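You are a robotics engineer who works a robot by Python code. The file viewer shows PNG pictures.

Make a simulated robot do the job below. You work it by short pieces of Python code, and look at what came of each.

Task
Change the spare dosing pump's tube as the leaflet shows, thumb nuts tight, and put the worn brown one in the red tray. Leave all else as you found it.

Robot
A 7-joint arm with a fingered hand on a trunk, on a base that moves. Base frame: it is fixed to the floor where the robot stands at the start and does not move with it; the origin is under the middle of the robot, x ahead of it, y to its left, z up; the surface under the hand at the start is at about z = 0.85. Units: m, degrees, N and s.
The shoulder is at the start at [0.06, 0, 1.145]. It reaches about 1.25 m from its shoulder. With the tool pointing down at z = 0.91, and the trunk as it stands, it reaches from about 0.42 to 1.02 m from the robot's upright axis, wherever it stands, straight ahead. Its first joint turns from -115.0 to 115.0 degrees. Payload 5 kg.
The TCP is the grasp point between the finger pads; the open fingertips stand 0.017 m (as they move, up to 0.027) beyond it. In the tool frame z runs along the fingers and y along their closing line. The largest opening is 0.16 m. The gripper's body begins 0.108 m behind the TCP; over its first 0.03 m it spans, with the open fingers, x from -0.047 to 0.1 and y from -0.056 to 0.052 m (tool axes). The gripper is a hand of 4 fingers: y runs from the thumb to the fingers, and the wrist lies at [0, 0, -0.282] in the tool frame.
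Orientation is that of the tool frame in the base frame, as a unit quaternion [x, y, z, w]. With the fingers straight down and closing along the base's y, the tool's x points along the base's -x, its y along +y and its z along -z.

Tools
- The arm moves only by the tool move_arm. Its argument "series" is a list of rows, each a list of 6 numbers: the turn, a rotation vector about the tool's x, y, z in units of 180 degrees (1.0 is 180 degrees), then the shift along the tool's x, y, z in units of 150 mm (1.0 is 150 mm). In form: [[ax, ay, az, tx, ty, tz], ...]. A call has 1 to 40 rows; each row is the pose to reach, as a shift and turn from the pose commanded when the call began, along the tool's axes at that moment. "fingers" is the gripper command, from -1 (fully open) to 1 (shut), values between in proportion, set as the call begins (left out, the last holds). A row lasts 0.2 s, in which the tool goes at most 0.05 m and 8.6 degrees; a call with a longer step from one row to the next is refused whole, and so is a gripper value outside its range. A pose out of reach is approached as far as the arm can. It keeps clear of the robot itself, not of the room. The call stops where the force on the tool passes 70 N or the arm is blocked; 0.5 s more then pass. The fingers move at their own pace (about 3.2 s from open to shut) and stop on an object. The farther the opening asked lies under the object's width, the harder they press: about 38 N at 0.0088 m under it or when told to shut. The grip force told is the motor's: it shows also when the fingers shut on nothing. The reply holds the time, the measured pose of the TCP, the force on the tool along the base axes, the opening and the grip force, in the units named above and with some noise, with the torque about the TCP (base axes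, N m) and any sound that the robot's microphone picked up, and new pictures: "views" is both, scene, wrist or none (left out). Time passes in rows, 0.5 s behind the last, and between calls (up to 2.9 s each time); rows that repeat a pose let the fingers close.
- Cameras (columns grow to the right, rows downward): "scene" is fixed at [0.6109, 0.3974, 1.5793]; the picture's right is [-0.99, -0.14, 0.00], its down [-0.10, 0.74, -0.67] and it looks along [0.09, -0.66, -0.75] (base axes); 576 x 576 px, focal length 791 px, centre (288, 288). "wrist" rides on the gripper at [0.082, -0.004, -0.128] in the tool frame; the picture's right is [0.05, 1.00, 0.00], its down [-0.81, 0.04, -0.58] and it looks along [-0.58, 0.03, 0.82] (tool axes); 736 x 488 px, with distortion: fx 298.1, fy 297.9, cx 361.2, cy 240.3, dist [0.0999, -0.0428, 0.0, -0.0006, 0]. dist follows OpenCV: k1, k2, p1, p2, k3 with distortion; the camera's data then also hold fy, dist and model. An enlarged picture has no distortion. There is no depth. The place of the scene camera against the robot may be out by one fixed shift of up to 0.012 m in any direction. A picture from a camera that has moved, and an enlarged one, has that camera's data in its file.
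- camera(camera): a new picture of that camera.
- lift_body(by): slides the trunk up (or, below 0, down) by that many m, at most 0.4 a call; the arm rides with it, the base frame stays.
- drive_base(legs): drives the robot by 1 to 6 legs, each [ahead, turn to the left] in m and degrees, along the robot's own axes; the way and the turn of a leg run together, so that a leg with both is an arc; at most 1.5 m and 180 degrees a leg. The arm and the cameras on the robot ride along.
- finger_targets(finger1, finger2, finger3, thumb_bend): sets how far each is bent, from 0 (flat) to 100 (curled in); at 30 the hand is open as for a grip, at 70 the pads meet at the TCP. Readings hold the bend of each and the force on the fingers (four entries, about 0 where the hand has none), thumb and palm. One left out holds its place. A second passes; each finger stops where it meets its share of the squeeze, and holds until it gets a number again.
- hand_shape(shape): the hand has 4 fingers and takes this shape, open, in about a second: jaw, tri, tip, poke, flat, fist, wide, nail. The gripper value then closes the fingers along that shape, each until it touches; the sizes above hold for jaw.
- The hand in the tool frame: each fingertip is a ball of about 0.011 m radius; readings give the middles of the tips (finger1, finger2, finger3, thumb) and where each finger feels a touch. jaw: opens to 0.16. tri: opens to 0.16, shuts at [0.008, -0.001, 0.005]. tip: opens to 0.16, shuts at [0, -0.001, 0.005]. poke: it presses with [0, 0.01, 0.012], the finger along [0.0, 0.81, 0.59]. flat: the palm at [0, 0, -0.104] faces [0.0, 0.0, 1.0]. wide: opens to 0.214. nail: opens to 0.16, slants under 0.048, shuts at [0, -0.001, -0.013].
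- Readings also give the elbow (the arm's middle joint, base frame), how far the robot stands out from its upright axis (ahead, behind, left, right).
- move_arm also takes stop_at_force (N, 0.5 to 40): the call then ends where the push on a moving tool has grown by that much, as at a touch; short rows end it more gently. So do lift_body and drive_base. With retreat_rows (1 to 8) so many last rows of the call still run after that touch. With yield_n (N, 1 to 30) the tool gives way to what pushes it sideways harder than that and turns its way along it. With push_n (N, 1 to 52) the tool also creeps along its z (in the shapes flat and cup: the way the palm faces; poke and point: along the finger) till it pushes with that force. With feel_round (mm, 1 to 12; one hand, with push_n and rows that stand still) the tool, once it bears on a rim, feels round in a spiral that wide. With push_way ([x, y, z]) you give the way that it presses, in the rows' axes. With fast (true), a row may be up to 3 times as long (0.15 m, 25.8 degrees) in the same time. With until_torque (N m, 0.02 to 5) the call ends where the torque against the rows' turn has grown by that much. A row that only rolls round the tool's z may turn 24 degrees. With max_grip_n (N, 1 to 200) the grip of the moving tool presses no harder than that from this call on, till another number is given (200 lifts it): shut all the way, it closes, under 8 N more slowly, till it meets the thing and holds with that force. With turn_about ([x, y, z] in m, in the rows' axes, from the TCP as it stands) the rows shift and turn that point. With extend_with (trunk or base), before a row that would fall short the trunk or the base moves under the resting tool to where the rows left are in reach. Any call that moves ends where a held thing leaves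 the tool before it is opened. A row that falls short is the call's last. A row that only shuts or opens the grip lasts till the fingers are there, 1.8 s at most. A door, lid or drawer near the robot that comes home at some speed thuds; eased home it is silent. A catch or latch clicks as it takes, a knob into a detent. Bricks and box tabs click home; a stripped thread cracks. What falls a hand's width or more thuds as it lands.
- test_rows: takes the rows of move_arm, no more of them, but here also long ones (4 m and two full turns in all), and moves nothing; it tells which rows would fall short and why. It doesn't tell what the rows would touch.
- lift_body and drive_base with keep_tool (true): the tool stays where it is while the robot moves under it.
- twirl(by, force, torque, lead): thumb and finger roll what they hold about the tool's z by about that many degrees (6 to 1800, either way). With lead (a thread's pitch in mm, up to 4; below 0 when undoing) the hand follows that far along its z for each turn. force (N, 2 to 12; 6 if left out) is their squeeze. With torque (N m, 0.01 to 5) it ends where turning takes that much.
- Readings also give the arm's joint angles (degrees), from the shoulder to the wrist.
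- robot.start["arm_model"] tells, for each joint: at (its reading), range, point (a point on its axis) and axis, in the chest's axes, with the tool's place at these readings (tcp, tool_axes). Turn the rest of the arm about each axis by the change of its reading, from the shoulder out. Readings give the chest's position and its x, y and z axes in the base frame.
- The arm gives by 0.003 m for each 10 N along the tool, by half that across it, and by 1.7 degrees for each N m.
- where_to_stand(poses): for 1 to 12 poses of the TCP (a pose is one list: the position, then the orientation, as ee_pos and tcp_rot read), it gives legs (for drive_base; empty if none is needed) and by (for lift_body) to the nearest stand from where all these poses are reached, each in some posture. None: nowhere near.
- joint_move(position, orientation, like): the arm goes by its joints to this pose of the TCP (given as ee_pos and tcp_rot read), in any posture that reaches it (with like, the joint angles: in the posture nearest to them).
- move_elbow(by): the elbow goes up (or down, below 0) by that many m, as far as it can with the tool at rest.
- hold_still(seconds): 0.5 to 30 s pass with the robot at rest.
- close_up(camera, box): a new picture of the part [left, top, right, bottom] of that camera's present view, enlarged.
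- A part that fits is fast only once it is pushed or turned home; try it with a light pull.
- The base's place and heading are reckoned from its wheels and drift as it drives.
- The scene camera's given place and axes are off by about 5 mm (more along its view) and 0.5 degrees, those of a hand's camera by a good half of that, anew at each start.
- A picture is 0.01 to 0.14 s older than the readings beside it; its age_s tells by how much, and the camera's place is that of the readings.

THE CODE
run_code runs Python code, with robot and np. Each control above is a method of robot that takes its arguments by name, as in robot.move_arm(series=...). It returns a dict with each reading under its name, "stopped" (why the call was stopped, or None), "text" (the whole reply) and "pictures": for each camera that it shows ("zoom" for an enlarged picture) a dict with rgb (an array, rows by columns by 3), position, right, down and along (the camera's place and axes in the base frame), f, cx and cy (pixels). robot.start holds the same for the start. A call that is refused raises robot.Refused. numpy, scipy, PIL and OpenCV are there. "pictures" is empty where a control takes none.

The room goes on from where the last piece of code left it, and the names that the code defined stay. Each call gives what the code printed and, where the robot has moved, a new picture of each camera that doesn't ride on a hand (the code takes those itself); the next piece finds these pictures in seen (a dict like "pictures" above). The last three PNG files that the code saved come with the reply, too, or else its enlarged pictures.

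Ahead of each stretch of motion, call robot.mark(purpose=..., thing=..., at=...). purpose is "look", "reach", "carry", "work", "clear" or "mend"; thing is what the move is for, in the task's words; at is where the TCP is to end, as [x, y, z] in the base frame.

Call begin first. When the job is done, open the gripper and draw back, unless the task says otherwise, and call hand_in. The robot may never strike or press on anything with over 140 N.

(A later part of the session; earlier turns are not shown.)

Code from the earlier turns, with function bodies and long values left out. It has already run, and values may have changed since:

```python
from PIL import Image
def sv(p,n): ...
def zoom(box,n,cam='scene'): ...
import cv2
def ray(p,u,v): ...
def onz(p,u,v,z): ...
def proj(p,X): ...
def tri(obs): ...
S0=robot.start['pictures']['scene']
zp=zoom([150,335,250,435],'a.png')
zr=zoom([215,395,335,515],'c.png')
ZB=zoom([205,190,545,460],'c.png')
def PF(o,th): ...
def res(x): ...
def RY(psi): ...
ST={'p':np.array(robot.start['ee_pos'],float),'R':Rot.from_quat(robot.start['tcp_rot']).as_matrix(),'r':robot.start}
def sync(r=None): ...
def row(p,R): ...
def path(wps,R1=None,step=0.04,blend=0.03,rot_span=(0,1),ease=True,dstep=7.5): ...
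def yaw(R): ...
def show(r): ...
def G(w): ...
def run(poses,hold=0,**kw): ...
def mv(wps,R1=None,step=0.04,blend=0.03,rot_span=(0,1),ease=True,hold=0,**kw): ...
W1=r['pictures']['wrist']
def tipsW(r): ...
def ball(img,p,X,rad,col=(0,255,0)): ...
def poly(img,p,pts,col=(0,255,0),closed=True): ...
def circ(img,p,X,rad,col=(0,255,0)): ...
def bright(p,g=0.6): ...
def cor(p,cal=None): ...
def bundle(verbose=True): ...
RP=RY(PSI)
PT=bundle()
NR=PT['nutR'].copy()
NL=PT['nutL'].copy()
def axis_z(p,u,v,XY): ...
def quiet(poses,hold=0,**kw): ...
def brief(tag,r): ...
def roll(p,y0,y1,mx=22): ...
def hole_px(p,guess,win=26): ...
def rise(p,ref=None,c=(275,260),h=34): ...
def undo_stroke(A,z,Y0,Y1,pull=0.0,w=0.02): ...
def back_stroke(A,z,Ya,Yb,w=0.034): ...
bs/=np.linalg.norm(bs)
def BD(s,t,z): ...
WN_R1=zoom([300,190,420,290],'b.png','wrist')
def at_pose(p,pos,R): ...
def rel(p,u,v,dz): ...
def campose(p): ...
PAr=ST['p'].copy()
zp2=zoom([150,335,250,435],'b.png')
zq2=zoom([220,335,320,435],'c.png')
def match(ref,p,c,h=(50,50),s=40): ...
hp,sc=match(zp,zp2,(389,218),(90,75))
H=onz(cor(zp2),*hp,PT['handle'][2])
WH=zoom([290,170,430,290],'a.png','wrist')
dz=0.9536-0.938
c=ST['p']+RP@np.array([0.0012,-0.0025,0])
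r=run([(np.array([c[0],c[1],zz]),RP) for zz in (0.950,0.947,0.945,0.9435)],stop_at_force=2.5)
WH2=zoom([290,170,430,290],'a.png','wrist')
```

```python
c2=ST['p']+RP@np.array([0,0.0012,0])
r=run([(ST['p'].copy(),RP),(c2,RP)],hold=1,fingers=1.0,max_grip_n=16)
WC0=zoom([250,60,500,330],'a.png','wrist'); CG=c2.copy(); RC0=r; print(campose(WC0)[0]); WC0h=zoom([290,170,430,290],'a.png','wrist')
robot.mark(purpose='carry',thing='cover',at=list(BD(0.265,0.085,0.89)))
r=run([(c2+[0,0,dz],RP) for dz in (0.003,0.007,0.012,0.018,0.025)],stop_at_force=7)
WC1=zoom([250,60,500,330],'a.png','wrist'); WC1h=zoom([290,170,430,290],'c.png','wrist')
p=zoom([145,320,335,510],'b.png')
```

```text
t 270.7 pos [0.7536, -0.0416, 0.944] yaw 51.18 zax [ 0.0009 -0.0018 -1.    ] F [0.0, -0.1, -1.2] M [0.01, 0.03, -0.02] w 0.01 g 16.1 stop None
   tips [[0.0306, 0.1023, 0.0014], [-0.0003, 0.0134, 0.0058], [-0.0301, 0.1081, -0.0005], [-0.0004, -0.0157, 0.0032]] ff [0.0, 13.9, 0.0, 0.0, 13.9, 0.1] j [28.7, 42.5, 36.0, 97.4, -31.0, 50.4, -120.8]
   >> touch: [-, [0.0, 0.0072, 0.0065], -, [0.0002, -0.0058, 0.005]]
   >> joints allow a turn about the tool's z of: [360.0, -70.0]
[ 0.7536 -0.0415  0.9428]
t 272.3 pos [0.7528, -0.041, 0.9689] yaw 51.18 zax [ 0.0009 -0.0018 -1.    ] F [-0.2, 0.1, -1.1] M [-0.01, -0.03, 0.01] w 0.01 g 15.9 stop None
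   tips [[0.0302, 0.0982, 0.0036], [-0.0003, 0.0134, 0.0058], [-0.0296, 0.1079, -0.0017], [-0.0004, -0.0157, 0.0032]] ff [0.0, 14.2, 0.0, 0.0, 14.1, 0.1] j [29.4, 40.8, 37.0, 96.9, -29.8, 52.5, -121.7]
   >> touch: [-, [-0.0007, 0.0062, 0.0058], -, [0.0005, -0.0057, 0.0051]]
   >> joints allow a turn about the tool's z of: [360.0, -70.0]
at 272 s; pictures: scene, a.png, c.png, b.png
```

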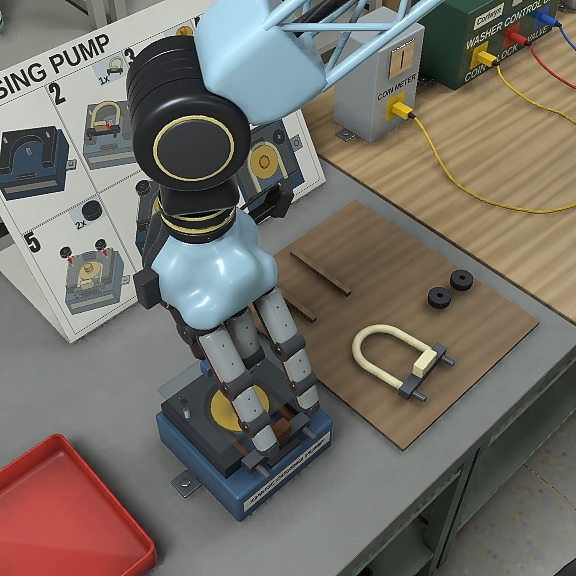

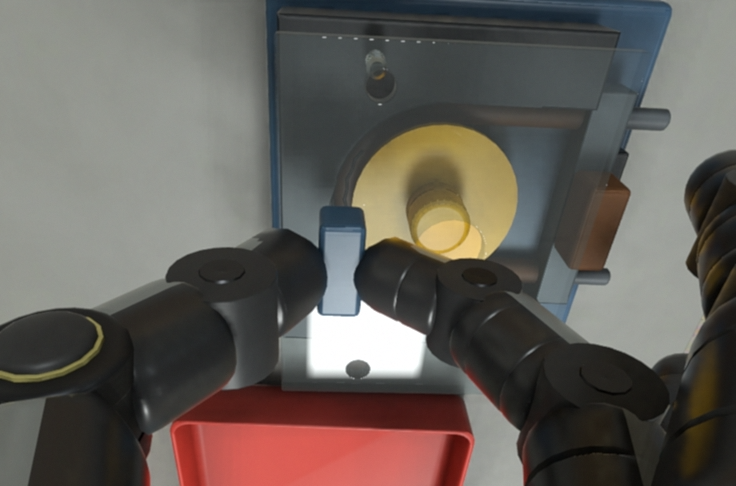

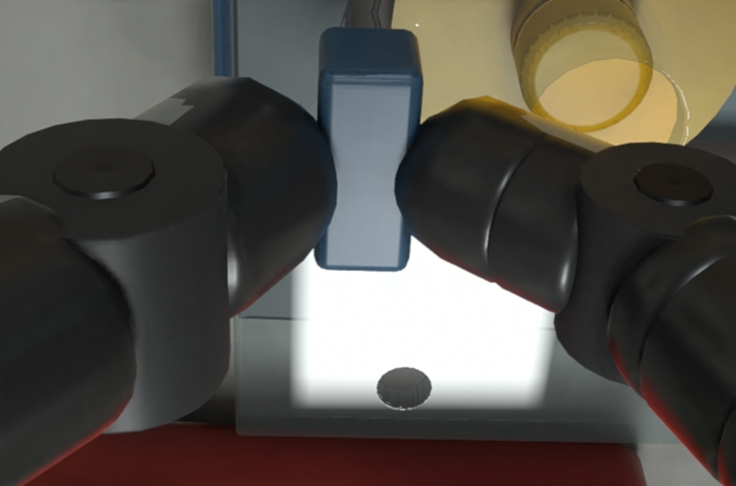

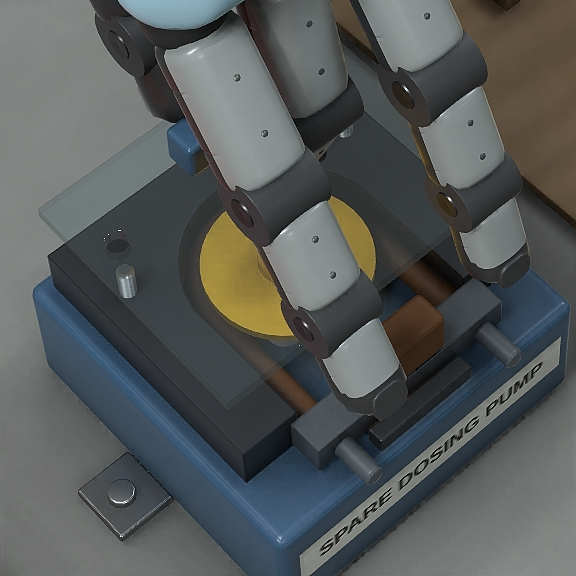

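```python
rl=np.array([onz(cor(ZB),*uv,0.861) for uv in [(148,162),(245,231),(89,203),(186,276)]]); print(rl)
RCn=rl.mean(0); PC=RCn+bs*0.026; print(PC)
robot.mark(purpose='carry',thing='cover',at=[PC[0],PC[1],0.886])
r=mv([[c2[0],c2[1]-0.02,0.985],[PC[0],PC[1]+0.02,0.975],[PC[0],PC[1],0.90]],RP,step=0.035,blend=0.04)
r=run([(np.array([PC[0],PC[1],zz]),RP) for zz in (0.895,0.891,0.888,0.886,0.884,0.882,0.880,0.878)],stop_at_force=2.5)
WC2=zoom([250,60,500,330],'a.png','wrist')
p=zoom([215,200,385,370],'b.png')
SR=zoom([190,345,300,455],'c.png')
```

```text
[[ 0.7118 -0.2959  0.861 ]
 [ 0.6333 -0.237   0.861 ]
 [ 0.7489 -0.2482  0.861 ]
 [ 0.6704 -0.1893  0.861 ]]
[ 0.7116 -0.2586  0.861 ]
t 275.0 pos [0.7126, -0.26, 0.8998] yaw 51.34 zax [ 0.0026 -0.0054 -1.    ] F [-0.2, -0.6, -0.9] M [0.01, 0.0, -0.01] w 0.0101 g 16.0 stop None
   tips [[0.0302, 0.0982, 0.0036], [-0.0003, 0.0134, 0.0058], [-0.0296, 0.1079, -0.0017], [-0.0004, -0.0157, 0.0032]] ff [0.1, 14.1, 0.0, 0.1, 14.1, 0.1] j [44.7, 45.7, 33.1, 97.1, -32.8, 47.0, -137.9]
   >> touch: [-, [-0.0005, 0.0064, 0.0056], -, [-0.0007, -0.0063, 0.0051]]
   >> joints allow a turn about the tool's z of: [360.0, -50.0]
t 276.5 pos [0.7126, -0.259, 0.8887] yaw 51.34 zax [ 0.0026 -0.0054 -1.    ] F [0.1, 0.3, 1.2] M [0.01, 0.01, 0.0] w 0.0105 g 15.4 stop stopped in row 5: the force on the tool changed by as much as was asked; the commanded pose now lies on the row's line, as far along as the tool got
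   tips [[0.0302, 0.0982, 0.0036], [-0.0003, 0.0134, 0.0058], [-0.0296, 0.1079, -0.0017], [-0.0004, -0.0157, 0.0032]] ff [0.1, 14.0, 0.0, 0.0, 14.2, 0.0] j [44.4, 46.5, 32.6, 97.1, -33.3, 46.2, -137.5]
   >> touch: [-, [0.0, 0.006, 0.0061], -, [-0.0006, -0.0058, 0.0045]]
   >> joints allow a turn about the tool's z of: [360.0, -50.0]
   >> stopped in row 5: the force on the tool changed by as much as was asked; the commanded pose now lies on the row's line, as far along as the tool got
at 276 s; pictures: scene, a.png, b.png, c.png
```

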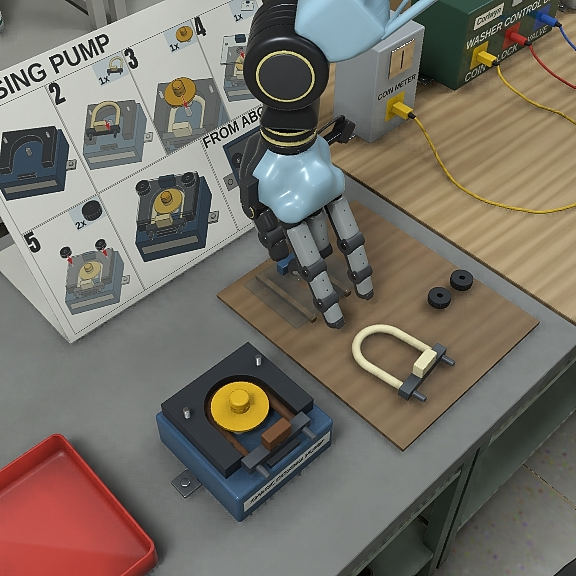

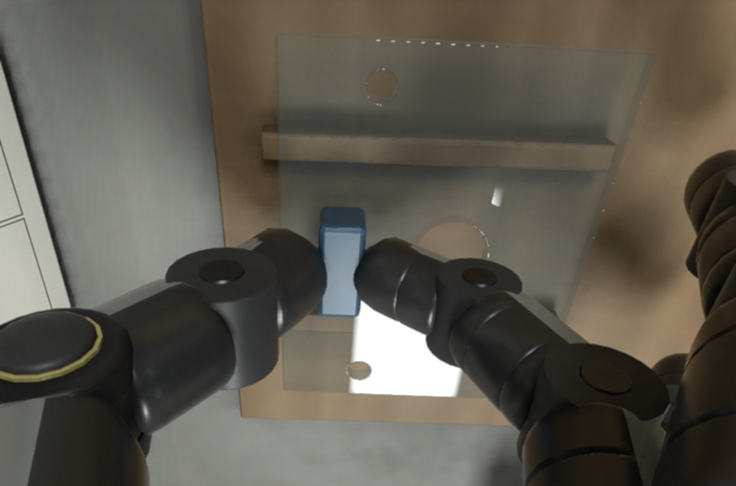

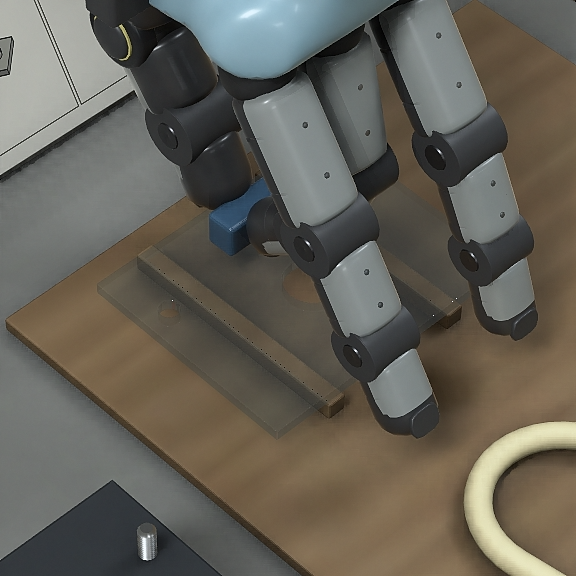

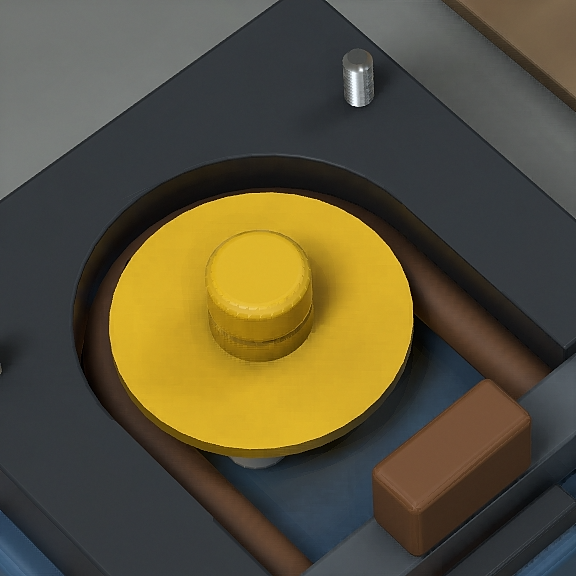

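```python
PCr=ST['p'].copy()
robot.mark(purpose='clear',thing='cover',at=[PCr[0],PCr[1],0.92])
r=quiet([(PCr,ST['R'])],fingers=G(0.032)); brief('open',r)
KB=onz(cor(SR),259,269,PT['knob'][2]); KD=axis_z(cor(SR),261,320,KB); print(KB,KD)
robot.mark(purpose='reach',thing='rotor',at=[KB[0],KB[1],0.9345])
r=mv([[PCr[0],PCr[1],0.965],[KB[0],KB[1]-0.03,0.98],[KB[0],KB[1],0.947]],RP,step=0.045,blend=0.04)
WK=zoom([290,170,430,290],'a.png','wrist'); print(campose(WK)[0])
SCV=zoom([235,225,365,355],'b.png')
```

```text
open t 278.2 [0.7125, -0.2591, 0.8884] yaw 51.3 tilt 0.5 F [0.18, 0.18, 0.79] M [0.03, 0.02, 0.03] w 0.0329 ff 0.0 0.0 j7 -137.5 []
[ 0.7273 -0.0219  0.9307] [ 0.7276 -0.0219  0.9135]
t 280.7 pos [0.7254, -0.0226, 0.949] yaw 51.34 zax [ 0.0027 -0.0009 -1.    ] F [0.3, -0.1, 0.8] M [-0.02, -0.01, -0.01] w 0.0332 g 0.1 stop None
   tips [[0.0304, 0.1244, -0.0146], [0.0, 0.0254, 0.0051], [-0.0299, 0.1243, -0.0144], [-0.0004, -0.0289, 0.0043]] ff [0.0, 0.0, 0.1, 0.1, 0.1, 0.0] j [28.2, 39.3, 35.8, 102.2, -29.8, 48.1, -119.5]
   >> joints allow a turn about the tool's z of: [360.0, -80.0]
[ 0.7263 -0.0239  0.949 ]
at 281 s; pictures: scene, a.png, b.png
```

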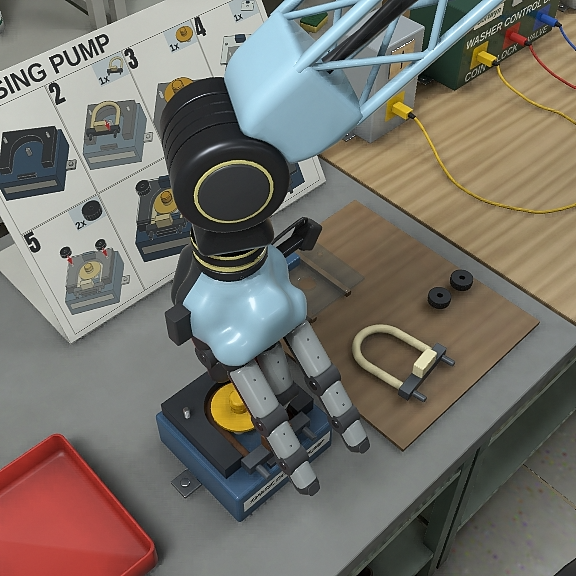

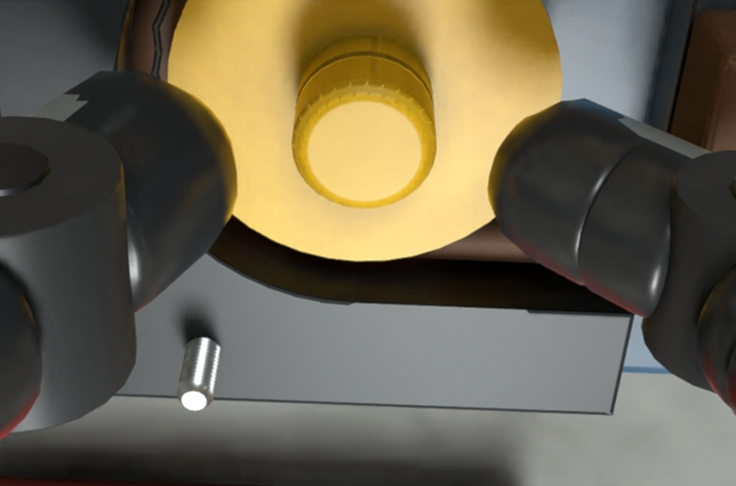

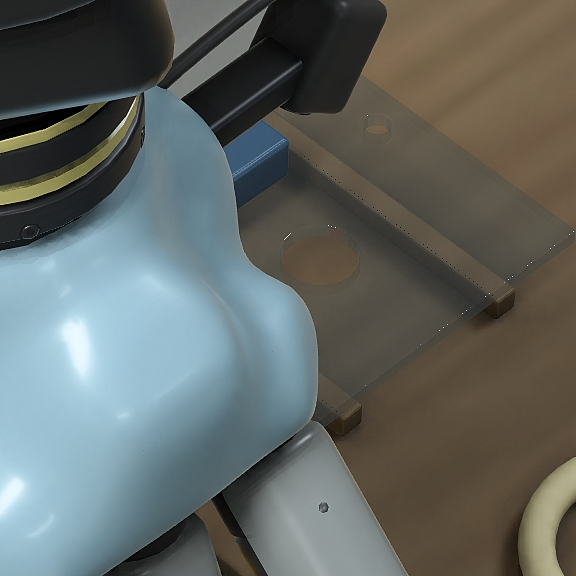

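```python
e=rel(WK,365,151,0.949-0.931); print(e)
ST['p']=np.array([0.7260,-0.0231,0.949])
c=ST['p']+RP@np.array([e[0],e[1]+0.0007,0]); c[2]=0.934; print(c)
r=quiet([(np.array([c[0],c[1],zz]),RP) for zz in (0.944,0.939,0.936,0.934)],fingers=G(0.030),stop_at_force=3); brief('down',r); print(r.get('touch'))
r=run([(ST['p'].copy(),RP)],hold=1,fingers=1.0,max_grip_n=12)
KG=ST['p'].copy(); RK0=r; WK0=zoom([250,60,500,330],'a.png','wrist'); WK0h=zoom([290,170,430,290],'a.png','wrist'); print(campose(WK0)[0])
robot.mark(purpose='carry',thing='rotor',at=list(BD(0.235,0.2,0.89)))
r=run([(KG+[0,0,dz],RP) for dz in (0.003,0.007,0.012,0.018,0.025,0.033)],stop_at_force=8)
WK1=zoom([250,60,500,330],'b.png','wrist')
p=zoom([180,320,310,450],'c.png')
```

```text
[-0.0032 -0.0006  0.018 ]
[ 0.7279 -0.0206  0.934 ]
down t 282.3 [0.729, -0.0195, 0.9346] yaw 51.3 tilt 0.0 F [0.1, -1.0, 0.0] M [-0.02, -0.02, -0.02] w 0.0303 ff 0.6 0.0 j7 -118.7 ["stopped in row 4: the force on the tool changed by as much as was asked; the commanded pose now lies on the row's line, as far along as the tool got"]
[None, [0.0038, 0.0246, 0.0176], None, None]
t 283.2 pos [0.7286, -0.0185, 0.9353] yaw 51.34 zax [ 0.0027 -0.0009 -1.    ] F [-0.1, 0.5, 3.6] M [0.03, 0.01, 0.02] w 0.02 g 5.4 stop None
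   tips [[0.0302, 0.1247, -0.015], [-0.0005, 0.0185, 0.0063], [-0.0307, 0.1248, -0.015], [0.0004, -0.0256, 0.004]] ff [0.0, 3.6, 0.0, 0.0, 1.4, 0.1] j [27.3, 40.5, 35.0, 102.1, -30.6, 47.0, -118.6]
   >> touch: [-, [0.002, 0.0146, 0.0147], -, [0.0017, -0.0291, 0.0196]]
   >> joints allow a turn about the tool's z of: [360.0, -80.0]
[ 0.729  -0.0206  0.9345]
t 285.0 pos [0.7282, -0.0187, 0.9675] yaw 51.34 zax [ 0.0018  0.0009 -1.    ] F [-0.1, 0.0, -0.6] M [-0.01, 0.0, 0.0] w 0.0174 g 5.4 stop None
   tips [[0.0299, 0.0982, 0.0029], [0.0002, 0.0168, 0.0063], [-0.0299, 0.1057, 0.0006], [0.0002, -0.0215, 0.0038]] ff [0.0, 3.9, 0.0, 0.0, 3.8, 0.0] j [28.3, 38.2, 36.6, 101.4, -28.8, 49.8, -119.9]
   >> touch: [-, [0.0014, 0.0081, 0.0074], -, [0.0021, -0.0121, 0.004]]
   >> joints allow a turn about the tool's z of: [360.0, -80.0]
at 285 s; pictures: scene, a.png, b.png, c.png
```

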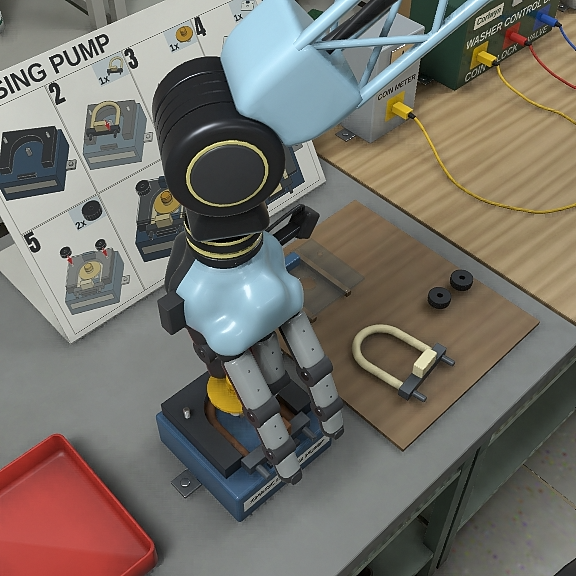

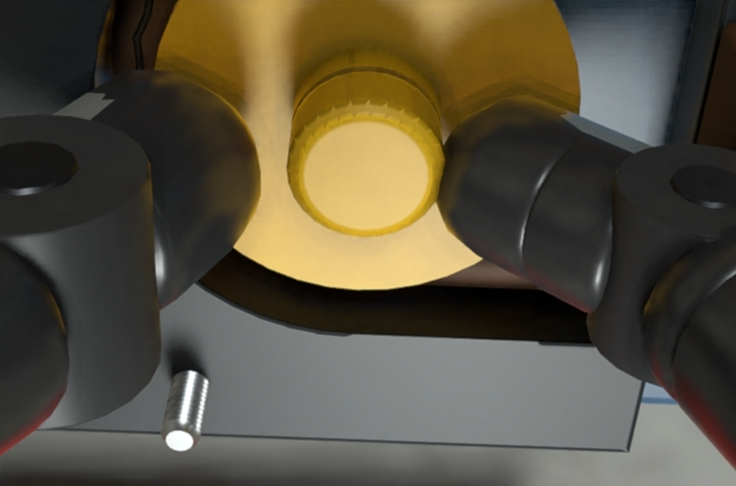

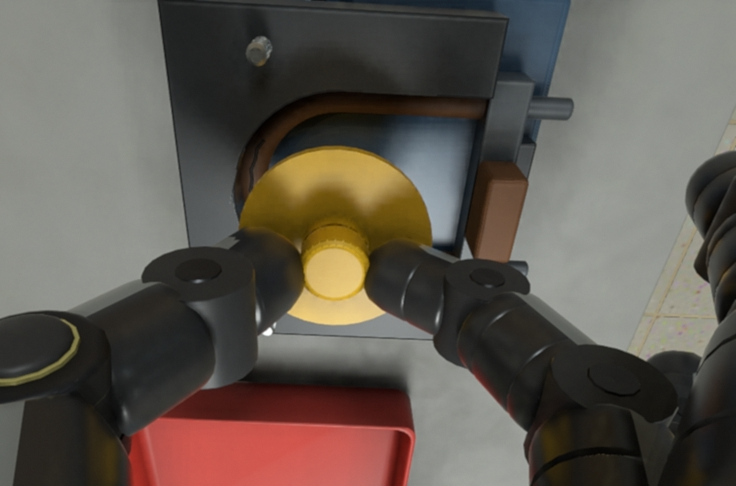

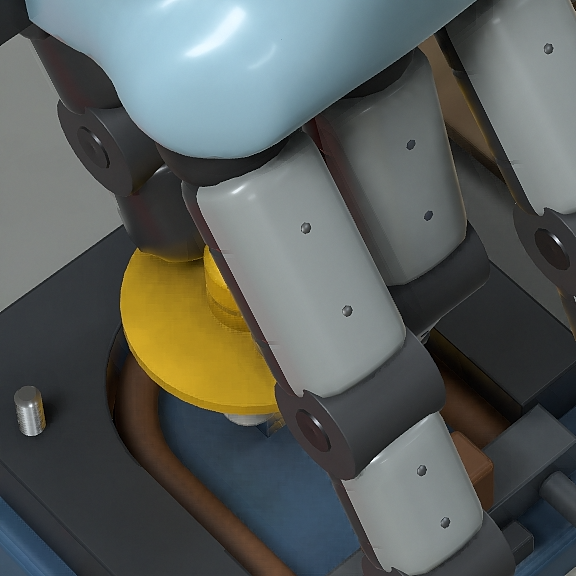

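```python
WK1h=zoom([290,150,430,300],'a.png','wrist')
q=at_pose(WK1h,[0,0,0],np.eye(3))
im=bright(WK1h,0.9)
Image.fromarray(im).save('a.png')
print(rel(WK0h,366,175,0.0035), rel(WK1,334,271,0.005))
```

```text
[ 0.0014 -0.0006  0.0035] [ 0.0011 -0.0024  0.005 ]
at 285 s; pictures: a.png
```

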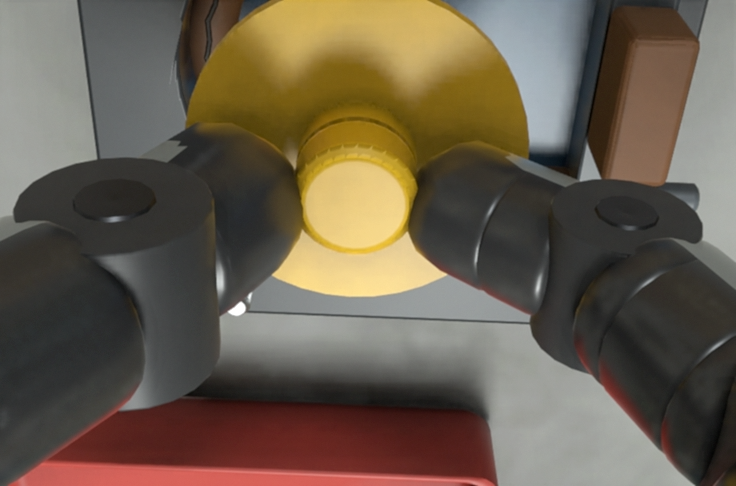

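```python
PR=BD(0.225,0.2,0.89); print(PR)
robot.mark(purpose='carry',thing='rotor',at=list(PR))
r=mv([[KG[0]-0.005,KG[1]-0.01,0.99],[PR[0]+0.015,PR[1]+0.03,0.975],[PR[0],PR[1],0.903]],RP,step=0.035,blend=0.04)
SRh=zoom([335,205,435,305],'b.png')
r=run([(np.array([PR[0],PR[1],zz]),RP) for zz in (0.899,0.896,0.893,0.891,0.889,0.887,0.885,0.883,0.881)],stop_at_force=1.8)
WK2h=zoom([290,150,430,300],'a.png','wrist')
SRh2=zoom([335,205,435,305],'b.png')
SSh=zoom([210,380,270,440],'c.png')
```

```text
[ 0.6129 -0.3264  0.89  ]
t 288.5 pos [0.6122, -0.3244, 0.9003] yaw 51.34 zax [ 0.0009  0.0027 -1.    ] F [-0.1, -0.3, -0.5] M [0.0, 0.0, -0.01] w 0.0173 g 5.1 stop None
   tips [[0.0299, 0.0982, 0.0029], [0.0002, 0.0168, 0.0063], [-0.0299, 0.1057, 0.0006], [0.0002, -0.0215, 0.0038]] ff [0.0, 3.8, 0.1, 0.0, 3.9, 0.1] j [55.4, 40.5, 32.7, 106.9, -31.4, 41.8, -146.2]
   >> touch: [-, [0.0014, 0.0081, 0.0061], -, [0.0018, -0.0122, 0.004]]
   >> joints allow a turn about the tool's z of: [360.0, -50.0]
t 290.1 pos [0.6116, -0.3272, 0.8903] yaw 51.34 zax [ 0.0027 -0.0009 -1.    ] F [-0.3, 0.5, 0.8] M [0.0, -0.01, -0.02] w 0.0173 g 6.0 stop stopped in row 6: the force on the tool changed by as much as was asked; the commanded pose now lies on the row's line, as far along as the tool got
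   tips [[0.0299, 0.0956, 0.0037], [0.0003, 0.0166, 0.0062], [-0.0295, 0.1048, 0.0014], [0.0002, -0.0219, 0.0029]] ff [0.0, 5.4, 0.1, 0.0, 6.0, 0.1] j [54.8, 41.3, 31.9, 107.2, -32.2, 40.7, -145.5]
   >> touch: [-, [0.0012, 0.0077, 0.0056], -, [0.0017, -0.0148, 0.0061]]
   >> joints allow a turn about the tool's z of: [360.0, -50.0]
   >> stopped in row 6: the force on the tool changed by as much as was asked; the commanded pose now lies on the row's line, as far along as the tool got
at 290 s; pictures: scene, a.png, b.png, c.png
```

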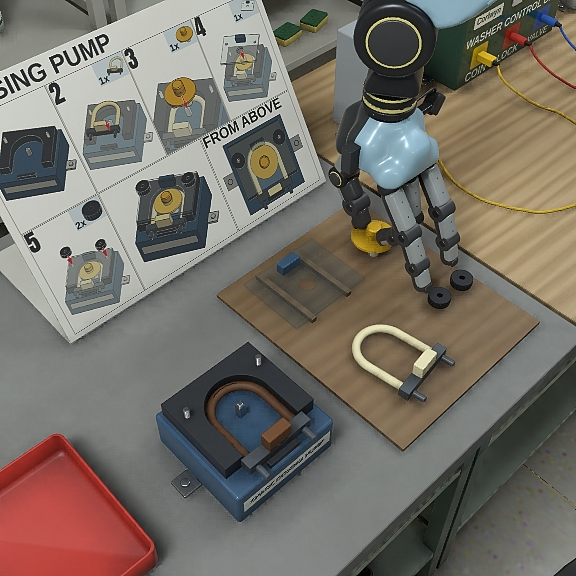

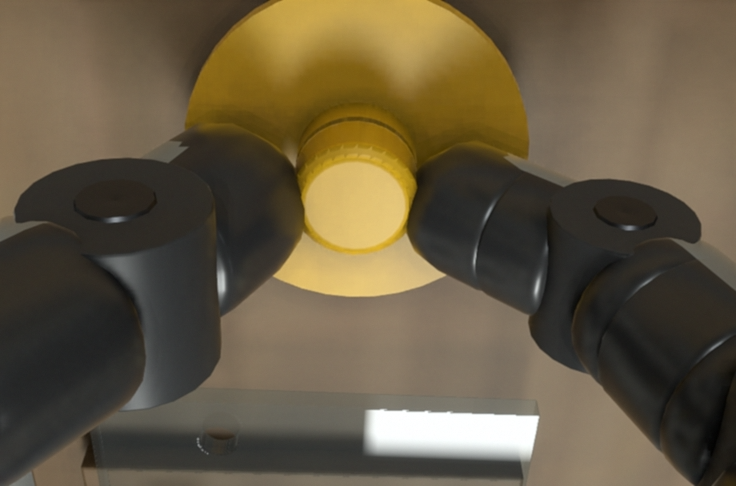

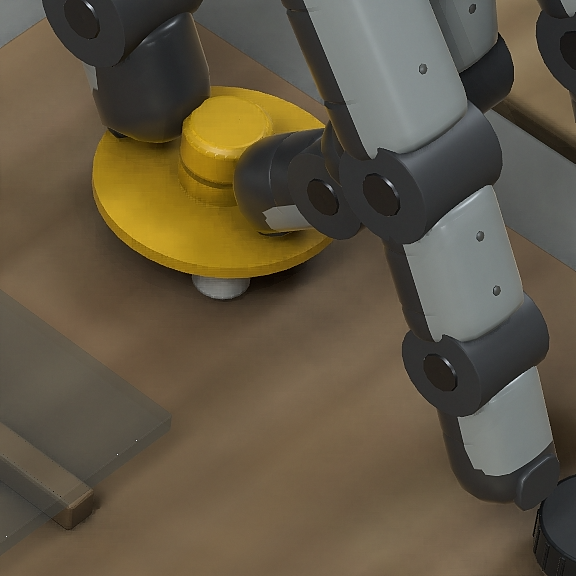

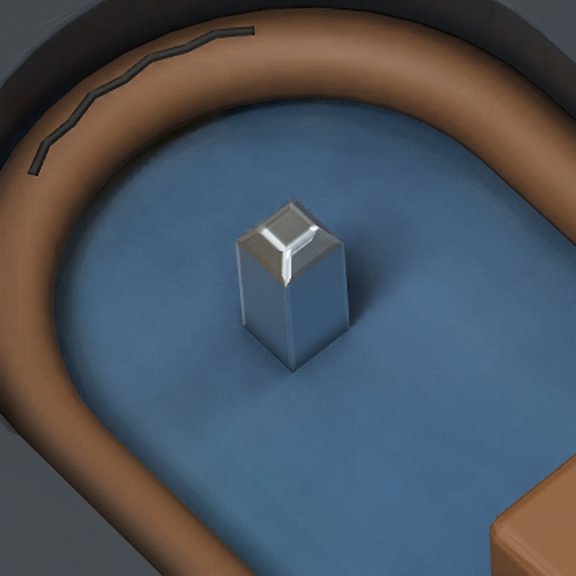

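```python
PRr=ST['p'].copy()
robot.mark(purpose='clear',thing='rotor',at=[PRr[0],PRr[1],0.92])
r=quiet([(PRr,ST['R'])],fingers=G(0.031)); brief('open',r)
TB=onz(cor(SR),452,444,0.930); print(TB)
SOLD=zoom([190,370,320,500],'c.png')
robot.mark(purpose='reach',thing='worn brown tube',at=[TB[0],TB[1],0.929])
r=mv([[PRr[0],PRr[1],0.955],[TB[0]-0.015,TB[1]-0.06,0.985],[TB[0],TB[1],0.975],[TB[0],TB[1],0.946]],RP,step=0.045,blend=0.04)
WT=zoom([290,170,430,290],'a.png','wrist'); print(campose(WT)[0]); WTw=zoom([200,60,450,330],'a.png','wrist'); sv(WT,'a.png')
SRot=zoom([335,205,415,285],'b.png')
```

```text
open t 291.6 [0.6116, -0.3273, 0.8902] yaw 51.3 tilt 0.0 F [0.02, 0.03, 1.03] M [0.0, 0.01, 0.0] w 0.0366 ff 0.3 0.0 j7 -145.5 []
[0.6857 0.0101 0.93  ]
t 294.7 pos [0.6873, 0.0094, 0.9457] yaw 51.18 zax [-0.0008  0.0063 -1.    ] F [-0.1, -0.1, -0.1] M [-0.02, -0.03, -0.03] w 0.0329 g 0.1 stop None
   tips [[0.0305, 0.1239, -0.0137], [-0.0004, 0.0269, 0.0066], [-0.0298, 0.125, -0.0154], [-0.0003, -0.0288, 0.0045]] ff [0.1, 0.0, 0.0, 0.0, 0.1, 0.0] j [26.7, 36.2, 35.8, 108.3, -28.9, 44.8, -116.3]
   >> joints allow a turn about the tool's z of: [360.0, -80.0]
[0.6878 0.0093 0.9462]
at 295 s; pictures: scene, c.png, a.png, b.png
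```

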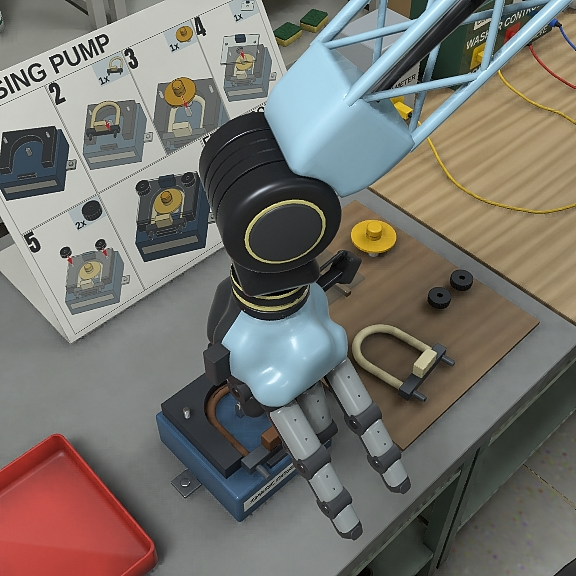

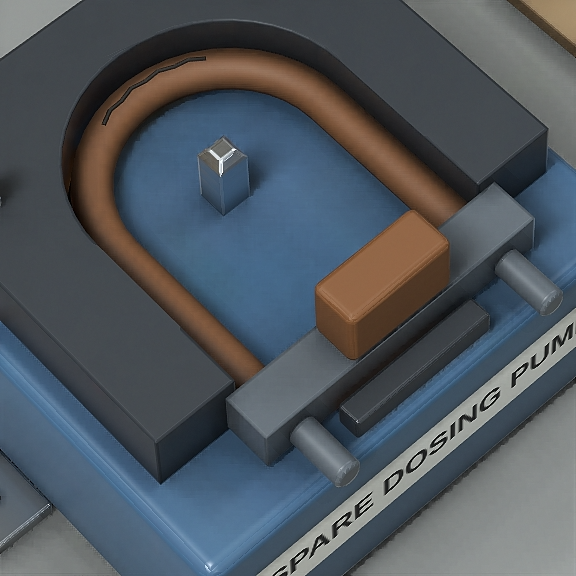

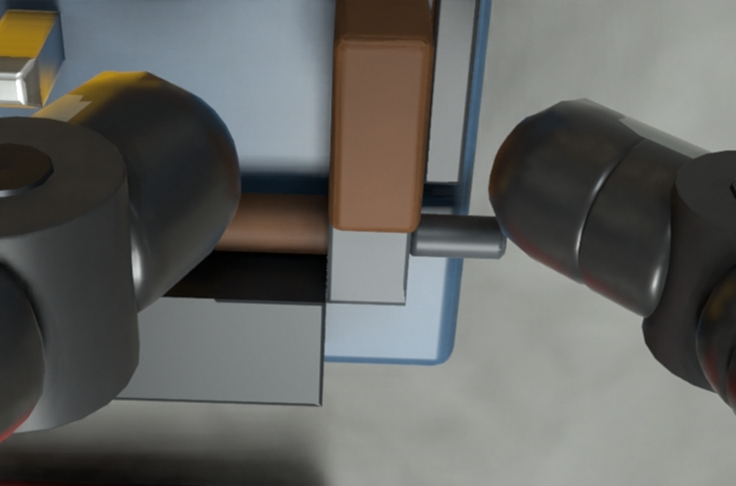

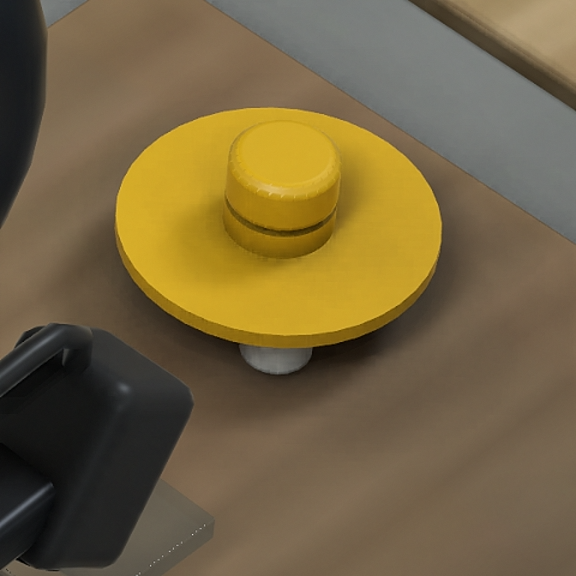

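```python
cs=np.array([rel(WT,*uv,0.016) for uv in [(335,37),(433,39),(329,231),(420,232)]]); print(cs); e=cs.mean(0); print(e)
ST['p']=np.array([0.6873,0.0094,0.946])
c=ST['p']+RP@np.array([e[0],e[1]+0.0007,0]); c[2]=0.930; print(c)
r=quiet([(np.array([c[0],c[1],zz]),RP) for zz in (0.941,0.935,0.930)],fingers=G(0.022)); brief('down',r); print(r.get('touch'))
r=run([(ST['p'].copy(),RP)],hold=2,fingers=1.0,max_grip_n=12)
TG=ST['p'].copy(); RT0=r; WT0=zoom([170,40,470,340],'a.png','wrist'); WT0h=zoom([290,170,430,290],'b.png','wrist'); print(campose(WT0)[0])
assert r['grip_force']>8
TR=np.array([0.875,0.125]); 
robot.mark(purpose='carry',thing='worn brown tube',at=[0.862,0.142,0.89])
r=run([(TG+[0,0,dz],RP) for dz in (0.003,0.007,0.013,0.020,0.028,0.038)],stop_at_force=8)
WT1=zoom([170,40,470,340],'b.png','wrist')
Wf=robot.camera(camera='wrist')['pictures']['wrist']; sv(Wf,'c.png')
```

```text
[[ 0.0143 -0.0052  0.016 ]
 [ 0.0147  0.0073  0.016 ]
 [-0.0152 -0.0052  0.016 ]
 [-0.0147  0.0077  0.016 ]]
[-0.0002  0.0012  0.016 ]
[0.686  0.0107 0.93  ]
down t 295.7 [0.6857, 0.0114, 0.9315] yaw 51.1 tilt 0.3 F [0.6, 0.4, -0.6] M [0.03, -0.02, 0.0] w 0.0221 ff 0.0 0.0 j7 -115.3 []
None
t 297.6 pos [0.6858, 0.0113, 0.9312] yaw 51.08 zax [-0.0026  0.0054 -1.    ] F [-0.1, 0.4, -0.1] M [0.0, 0.0, 0.02] w 0.0083 g 11.5 stop None
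   tips [[0.0298, 0.1036, 0.0009], [-0.0004, 0.0144, 0.0055], [-0.0293, 0.1019, 0.0026], [-0.0011, -0.0181, 0.0038]] ff [0.0, 11.3, 0.1, 0.0, 11.0, 0.0] j [25.9, 37.2, 35.0, 108.9, -29.8, 43.3, -115.3]
   >> mean force: [-0.11, -0.01, 0.05]
   >> touch: [-, [0.0009, 0.0059, 0.0062], -, [0.0, -0.0075, 0.0044]]
   >> joints allow a turn about the tool's z of: [360.0, -80.0]
[0.6865 0.0116 0.9311]
t 299.8 pos [0.6856, 0.0123, 0.9674] yaw 51.08 zax [-0.0008  0.0063 -1.    ] F [0.2, 0.8, 0.0] M [0.01, -0.01, 0.04] w 0.0083 g 11.5 stop None
   tips [[0.0304, 0.0985, 0.0029], [-0.0004, 0.0144, 0.0055], [-0.0305, 0.0945, 0.005], [-0.0011, -0.0181, 0.0038]] ff [0.0, 11.3, 0.0, 0.0, 11.3, 0.0] j [27.4, 34.5, 37.1, 108.1, -27.4, 46.6, -117.1]
   >> touch: [-, [-0.0001, 0.0062, 0.0058], -, [-0.0008, -0.0074, 0.0034]]
   >> joints allow a turn about the tool's z of: [360.0, -80.0]
at 300 s; pictures: scene, a.png, b.png, c.png
```

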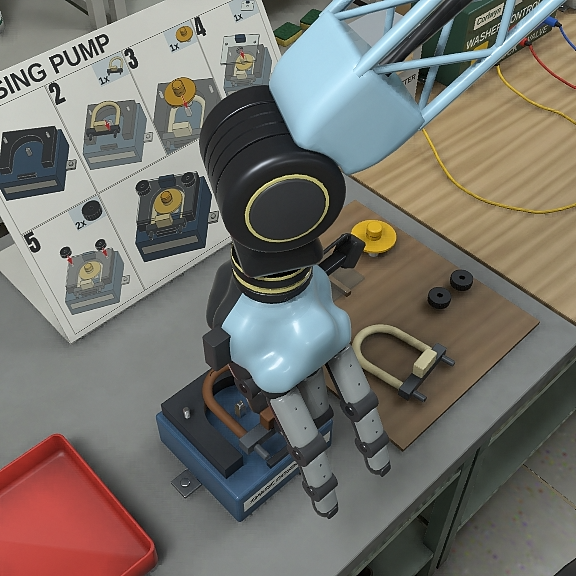

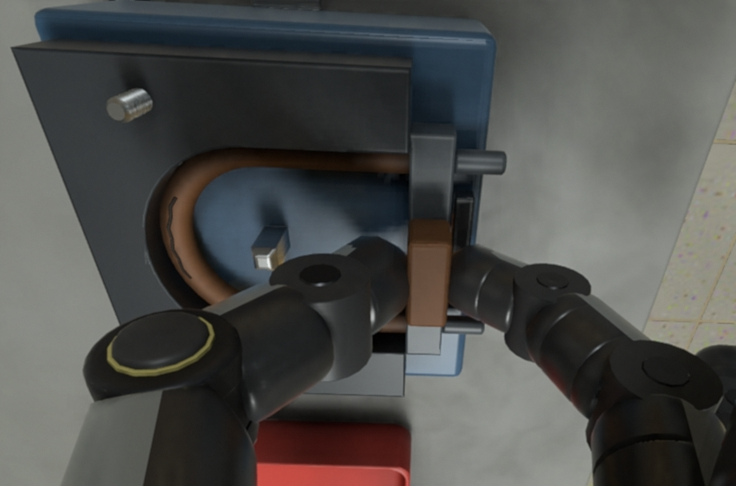

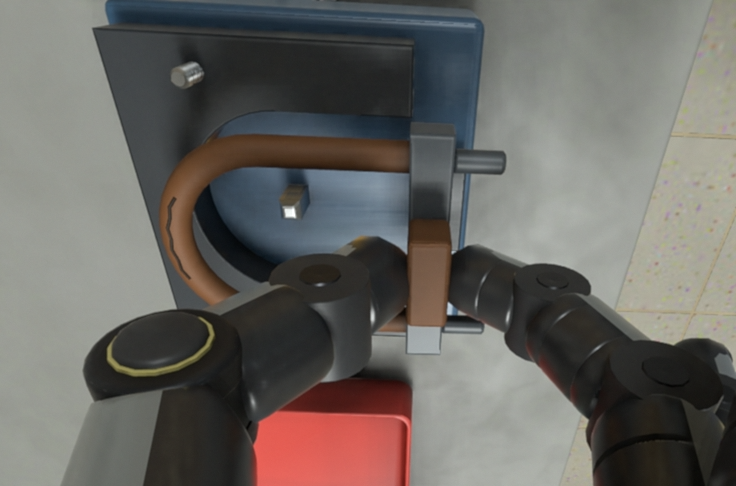

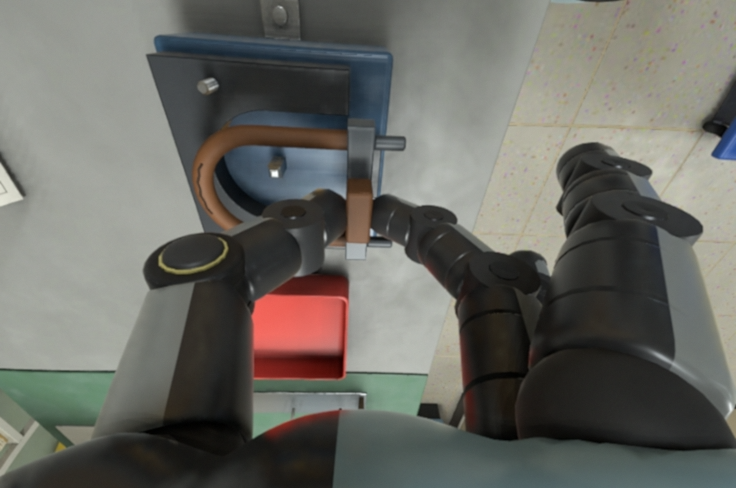

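```python
WTr=zoom([230,260,380,400],'a.png','wrist')
STr=zoom([0,420,170,576],'b.png')
im=cv2.resize(np.asarray(W1['rgb']).astype(np.uint8)[280:395,260:420],None,fx=4,fy=4,interpolation=cv2.INTER_CUBIC); Image.fromarray(im).save('c.png')
a,_=tri([(cor(W1),271,312),(cor(S0),57,435)]); b,_2=tri([(cor(W1),408,314),(cor(S0),157,555)]); print(a,_,b,_2)
for zr_ in (0.880,0.885,0.890):
    cs=np.array([onz(cor(W1),*uv,zr_) for uv in [(270,312),(409,314),(398,382),(280,381)]]); print(zr_,cs.mean(0),np.linalg.norm(cs[0]-cs[1]),np.linalg.norm(cs[1]-cs[2]), onz(cor(Wf),346,378,zr_),cs[2])
```

```text
[0.9102 0.0194 0.8844] [0.0005, 0.0005] [0.7816 0.1249 0.8788] [0.0022, 0.0022]
0.88 [0.8953 0.1307 0.88  ] 0.16890822256788415 0.14729393198051988 [0.8747 0.2398 0.88  ] [0.8722 0.2414 0.88  ]
0.885 [0.8907 0.1252 0.885 ] 0.16552627562668884 0.14434475487626167 [0.8693 0.2331 0.885 ] [0.868  0.2337 0.885 ]
0.89 [0.886  0.1198 0.89  ] 0.16214432868549347 0.1413955777720035 [0.8639 0.2264 0.89  ] [0.8638 0.2261 0.89  ]
at 300 s; pictures: a.png, b.png, c.png
```

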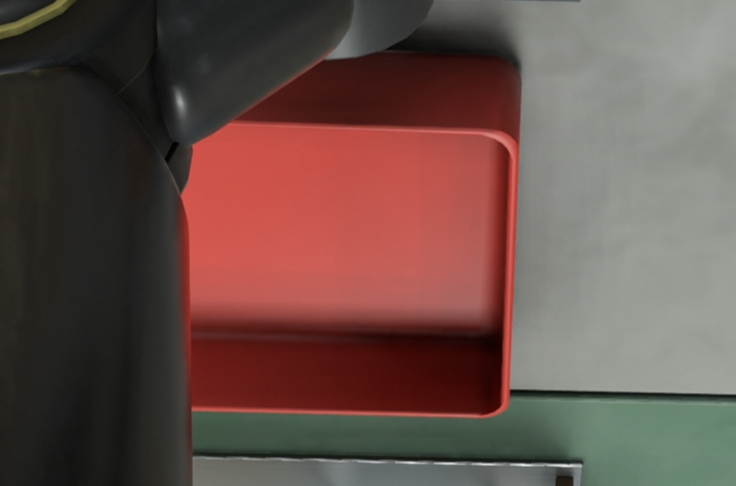

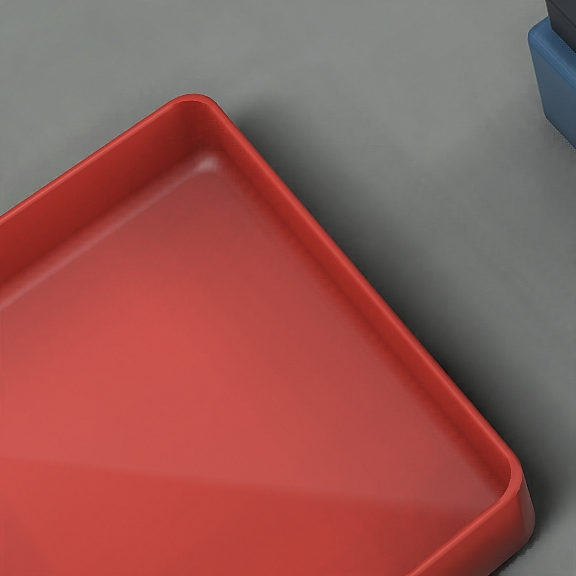

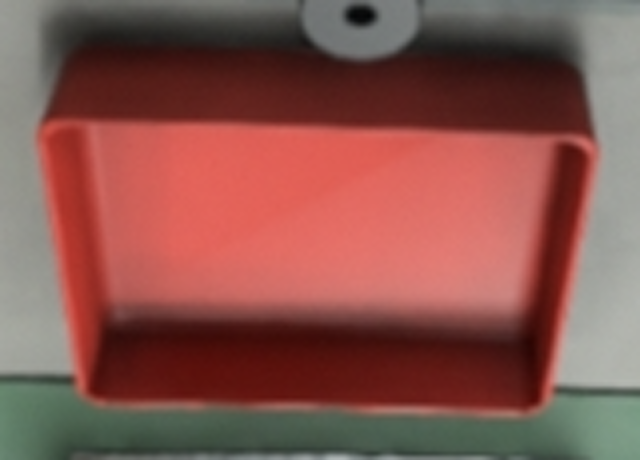

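```python
PTy=np.array([0.890,0.125,0])+RP[:,1]*0.024
robot.mark(purpose='carry',thing='worn brown tube',at=[PTy[0],PTy[1],0.886])
r=mv([[TG[0]+0.02,TG[1]+0.02,0.988],[PTy[0],PTy[1],0.98],[PTy[0],PTy[1],0.925]],RP,step=0.04,blend=0.04)
Wf2=robot.camera(camera='wrist')['pictures']['wrist']; sv(Wf2,'a.png')
SE=zoom([190,370,320,500],'b.png')
```

```text
t 302.2 pos [0.8715, 0.1411, 0.9256] yaw 51.08 zax [-0.0026  0.0054 -1.    ] F [-0.3, 0.0, 0.0] M [0.01, 0.02, -0.02] w 0.0083 g 12.7 stop None
   tips [[0.0304, 0.0985, 0.0029], [-0.0004, 0.0144, 0.0055], [-0.0305, 0.0945, 0.005], [-0.0011, -0.0181, 0.0038]] ff [0.1, 11.1, 0.0, 0.0, 11.1, 0.1] j [8.4, 55.3, 33.0, 72.7, -30.5, 60.7, -113.1]
   >> touch: [-, [-0.0006, 0.006, 0.0067], -, [0.0003, -0.0071, 0.0042]]
   >> joints allow a turn about the tool's z of: [330.0, -70.0]
at 302 s; pictures: scene, a.png, b.png
```

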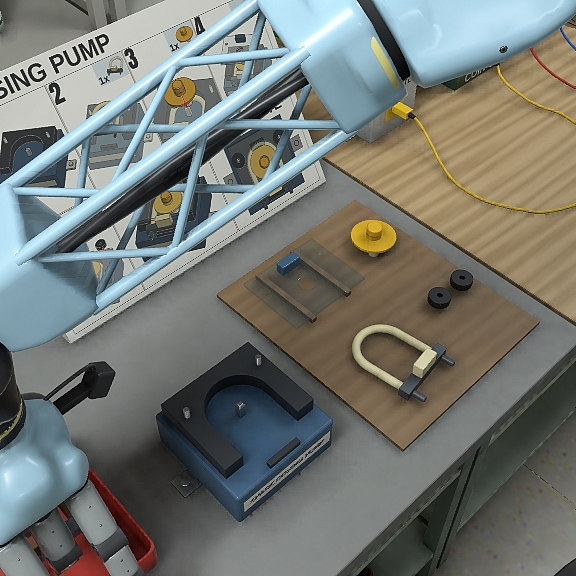

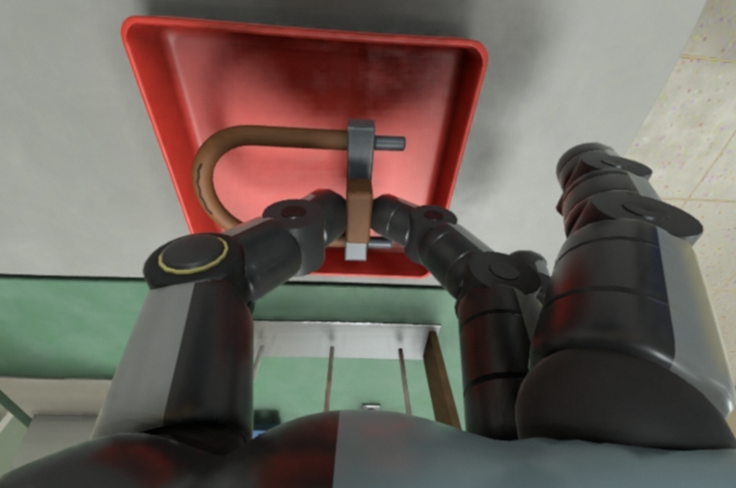

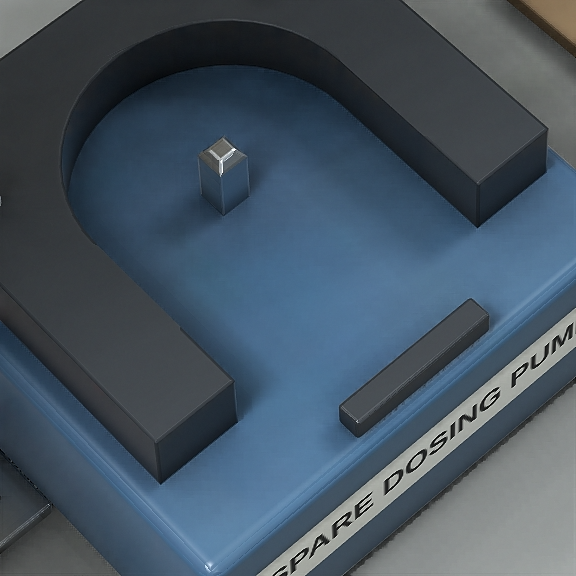

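```python
print('rim in tool',[rel(Wf2,*uv,0.0405).round(3) for uv in [(123,17),(488,41)]])
r=quiet([(np.array([PTy[0],PTy[1],zz]),RP) for zz in (0.915,0.904,0.896)]); brief('down',r)
r=run([(np.array([PTy[0],PTy[1],zz]),RP) for zz in (0.892,0.889,0.887,0.885,0.883,0.881,0.879)],stop_at_force=2.0)
Wf3=robot.camera(camera='wrist')['pictures']['wrist']; sv(Wf3,'a.png')
ZT2=zoom([385,335,465,415],'b.png')
```

```text
rim in tool [array([ 0.073, -0.108,  0.041]), array([0.074, 0.055, 0.041])]
down t 303.3 [0.8709, 0.1408, 0.8965] yaw 51.1 tilt 0.3 F [0.0, 0.6, -0.5] M [-0.03, -0.01, 0.01] w 0.0083 ff 11.1 11.1 j7 -112.8 []
t 305.3 pos [0.8715, 0.1404, 0.8848] yaw 51.08 zax [-0.0026  0.0054 -1.    ] F [-0.4, -0.2, 0.9] M [0.02, -0.02, -0.03] w 0.0086 g 12.0 stop stopped in row 7: the force on the tool changed by as much as was asked; the commanded pose now lies on the row's line, as far along as the tool got
   tips [[0.0304, 0.0985, 0.0029], [-0.0004, 0.0144, 0.0055], [-0.0305, 0.0945, 0.005], [-0.0011, -0.0181, 0.0038]] ff [0.1, 12.3, 0.1, 0.1, 12.4, 0.1] j [7.8, 58.0, 31.9, 72.9, -31.5, 57.8, -112.6]
   >> touch: [-, [-0.0003, 0.0056, 0.0061], -, [0.0002, -0.0065, 0.0042]]
   >> joints allow a turn about the tool's z of: [330.0, -70.0]
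   >> stopped in row 7: the force on the tool changed by as much as was asked; the commanded pose now lies on the row's line, as far along as the tool got
at 305 s; pictures: scene, a.png, b.png
```

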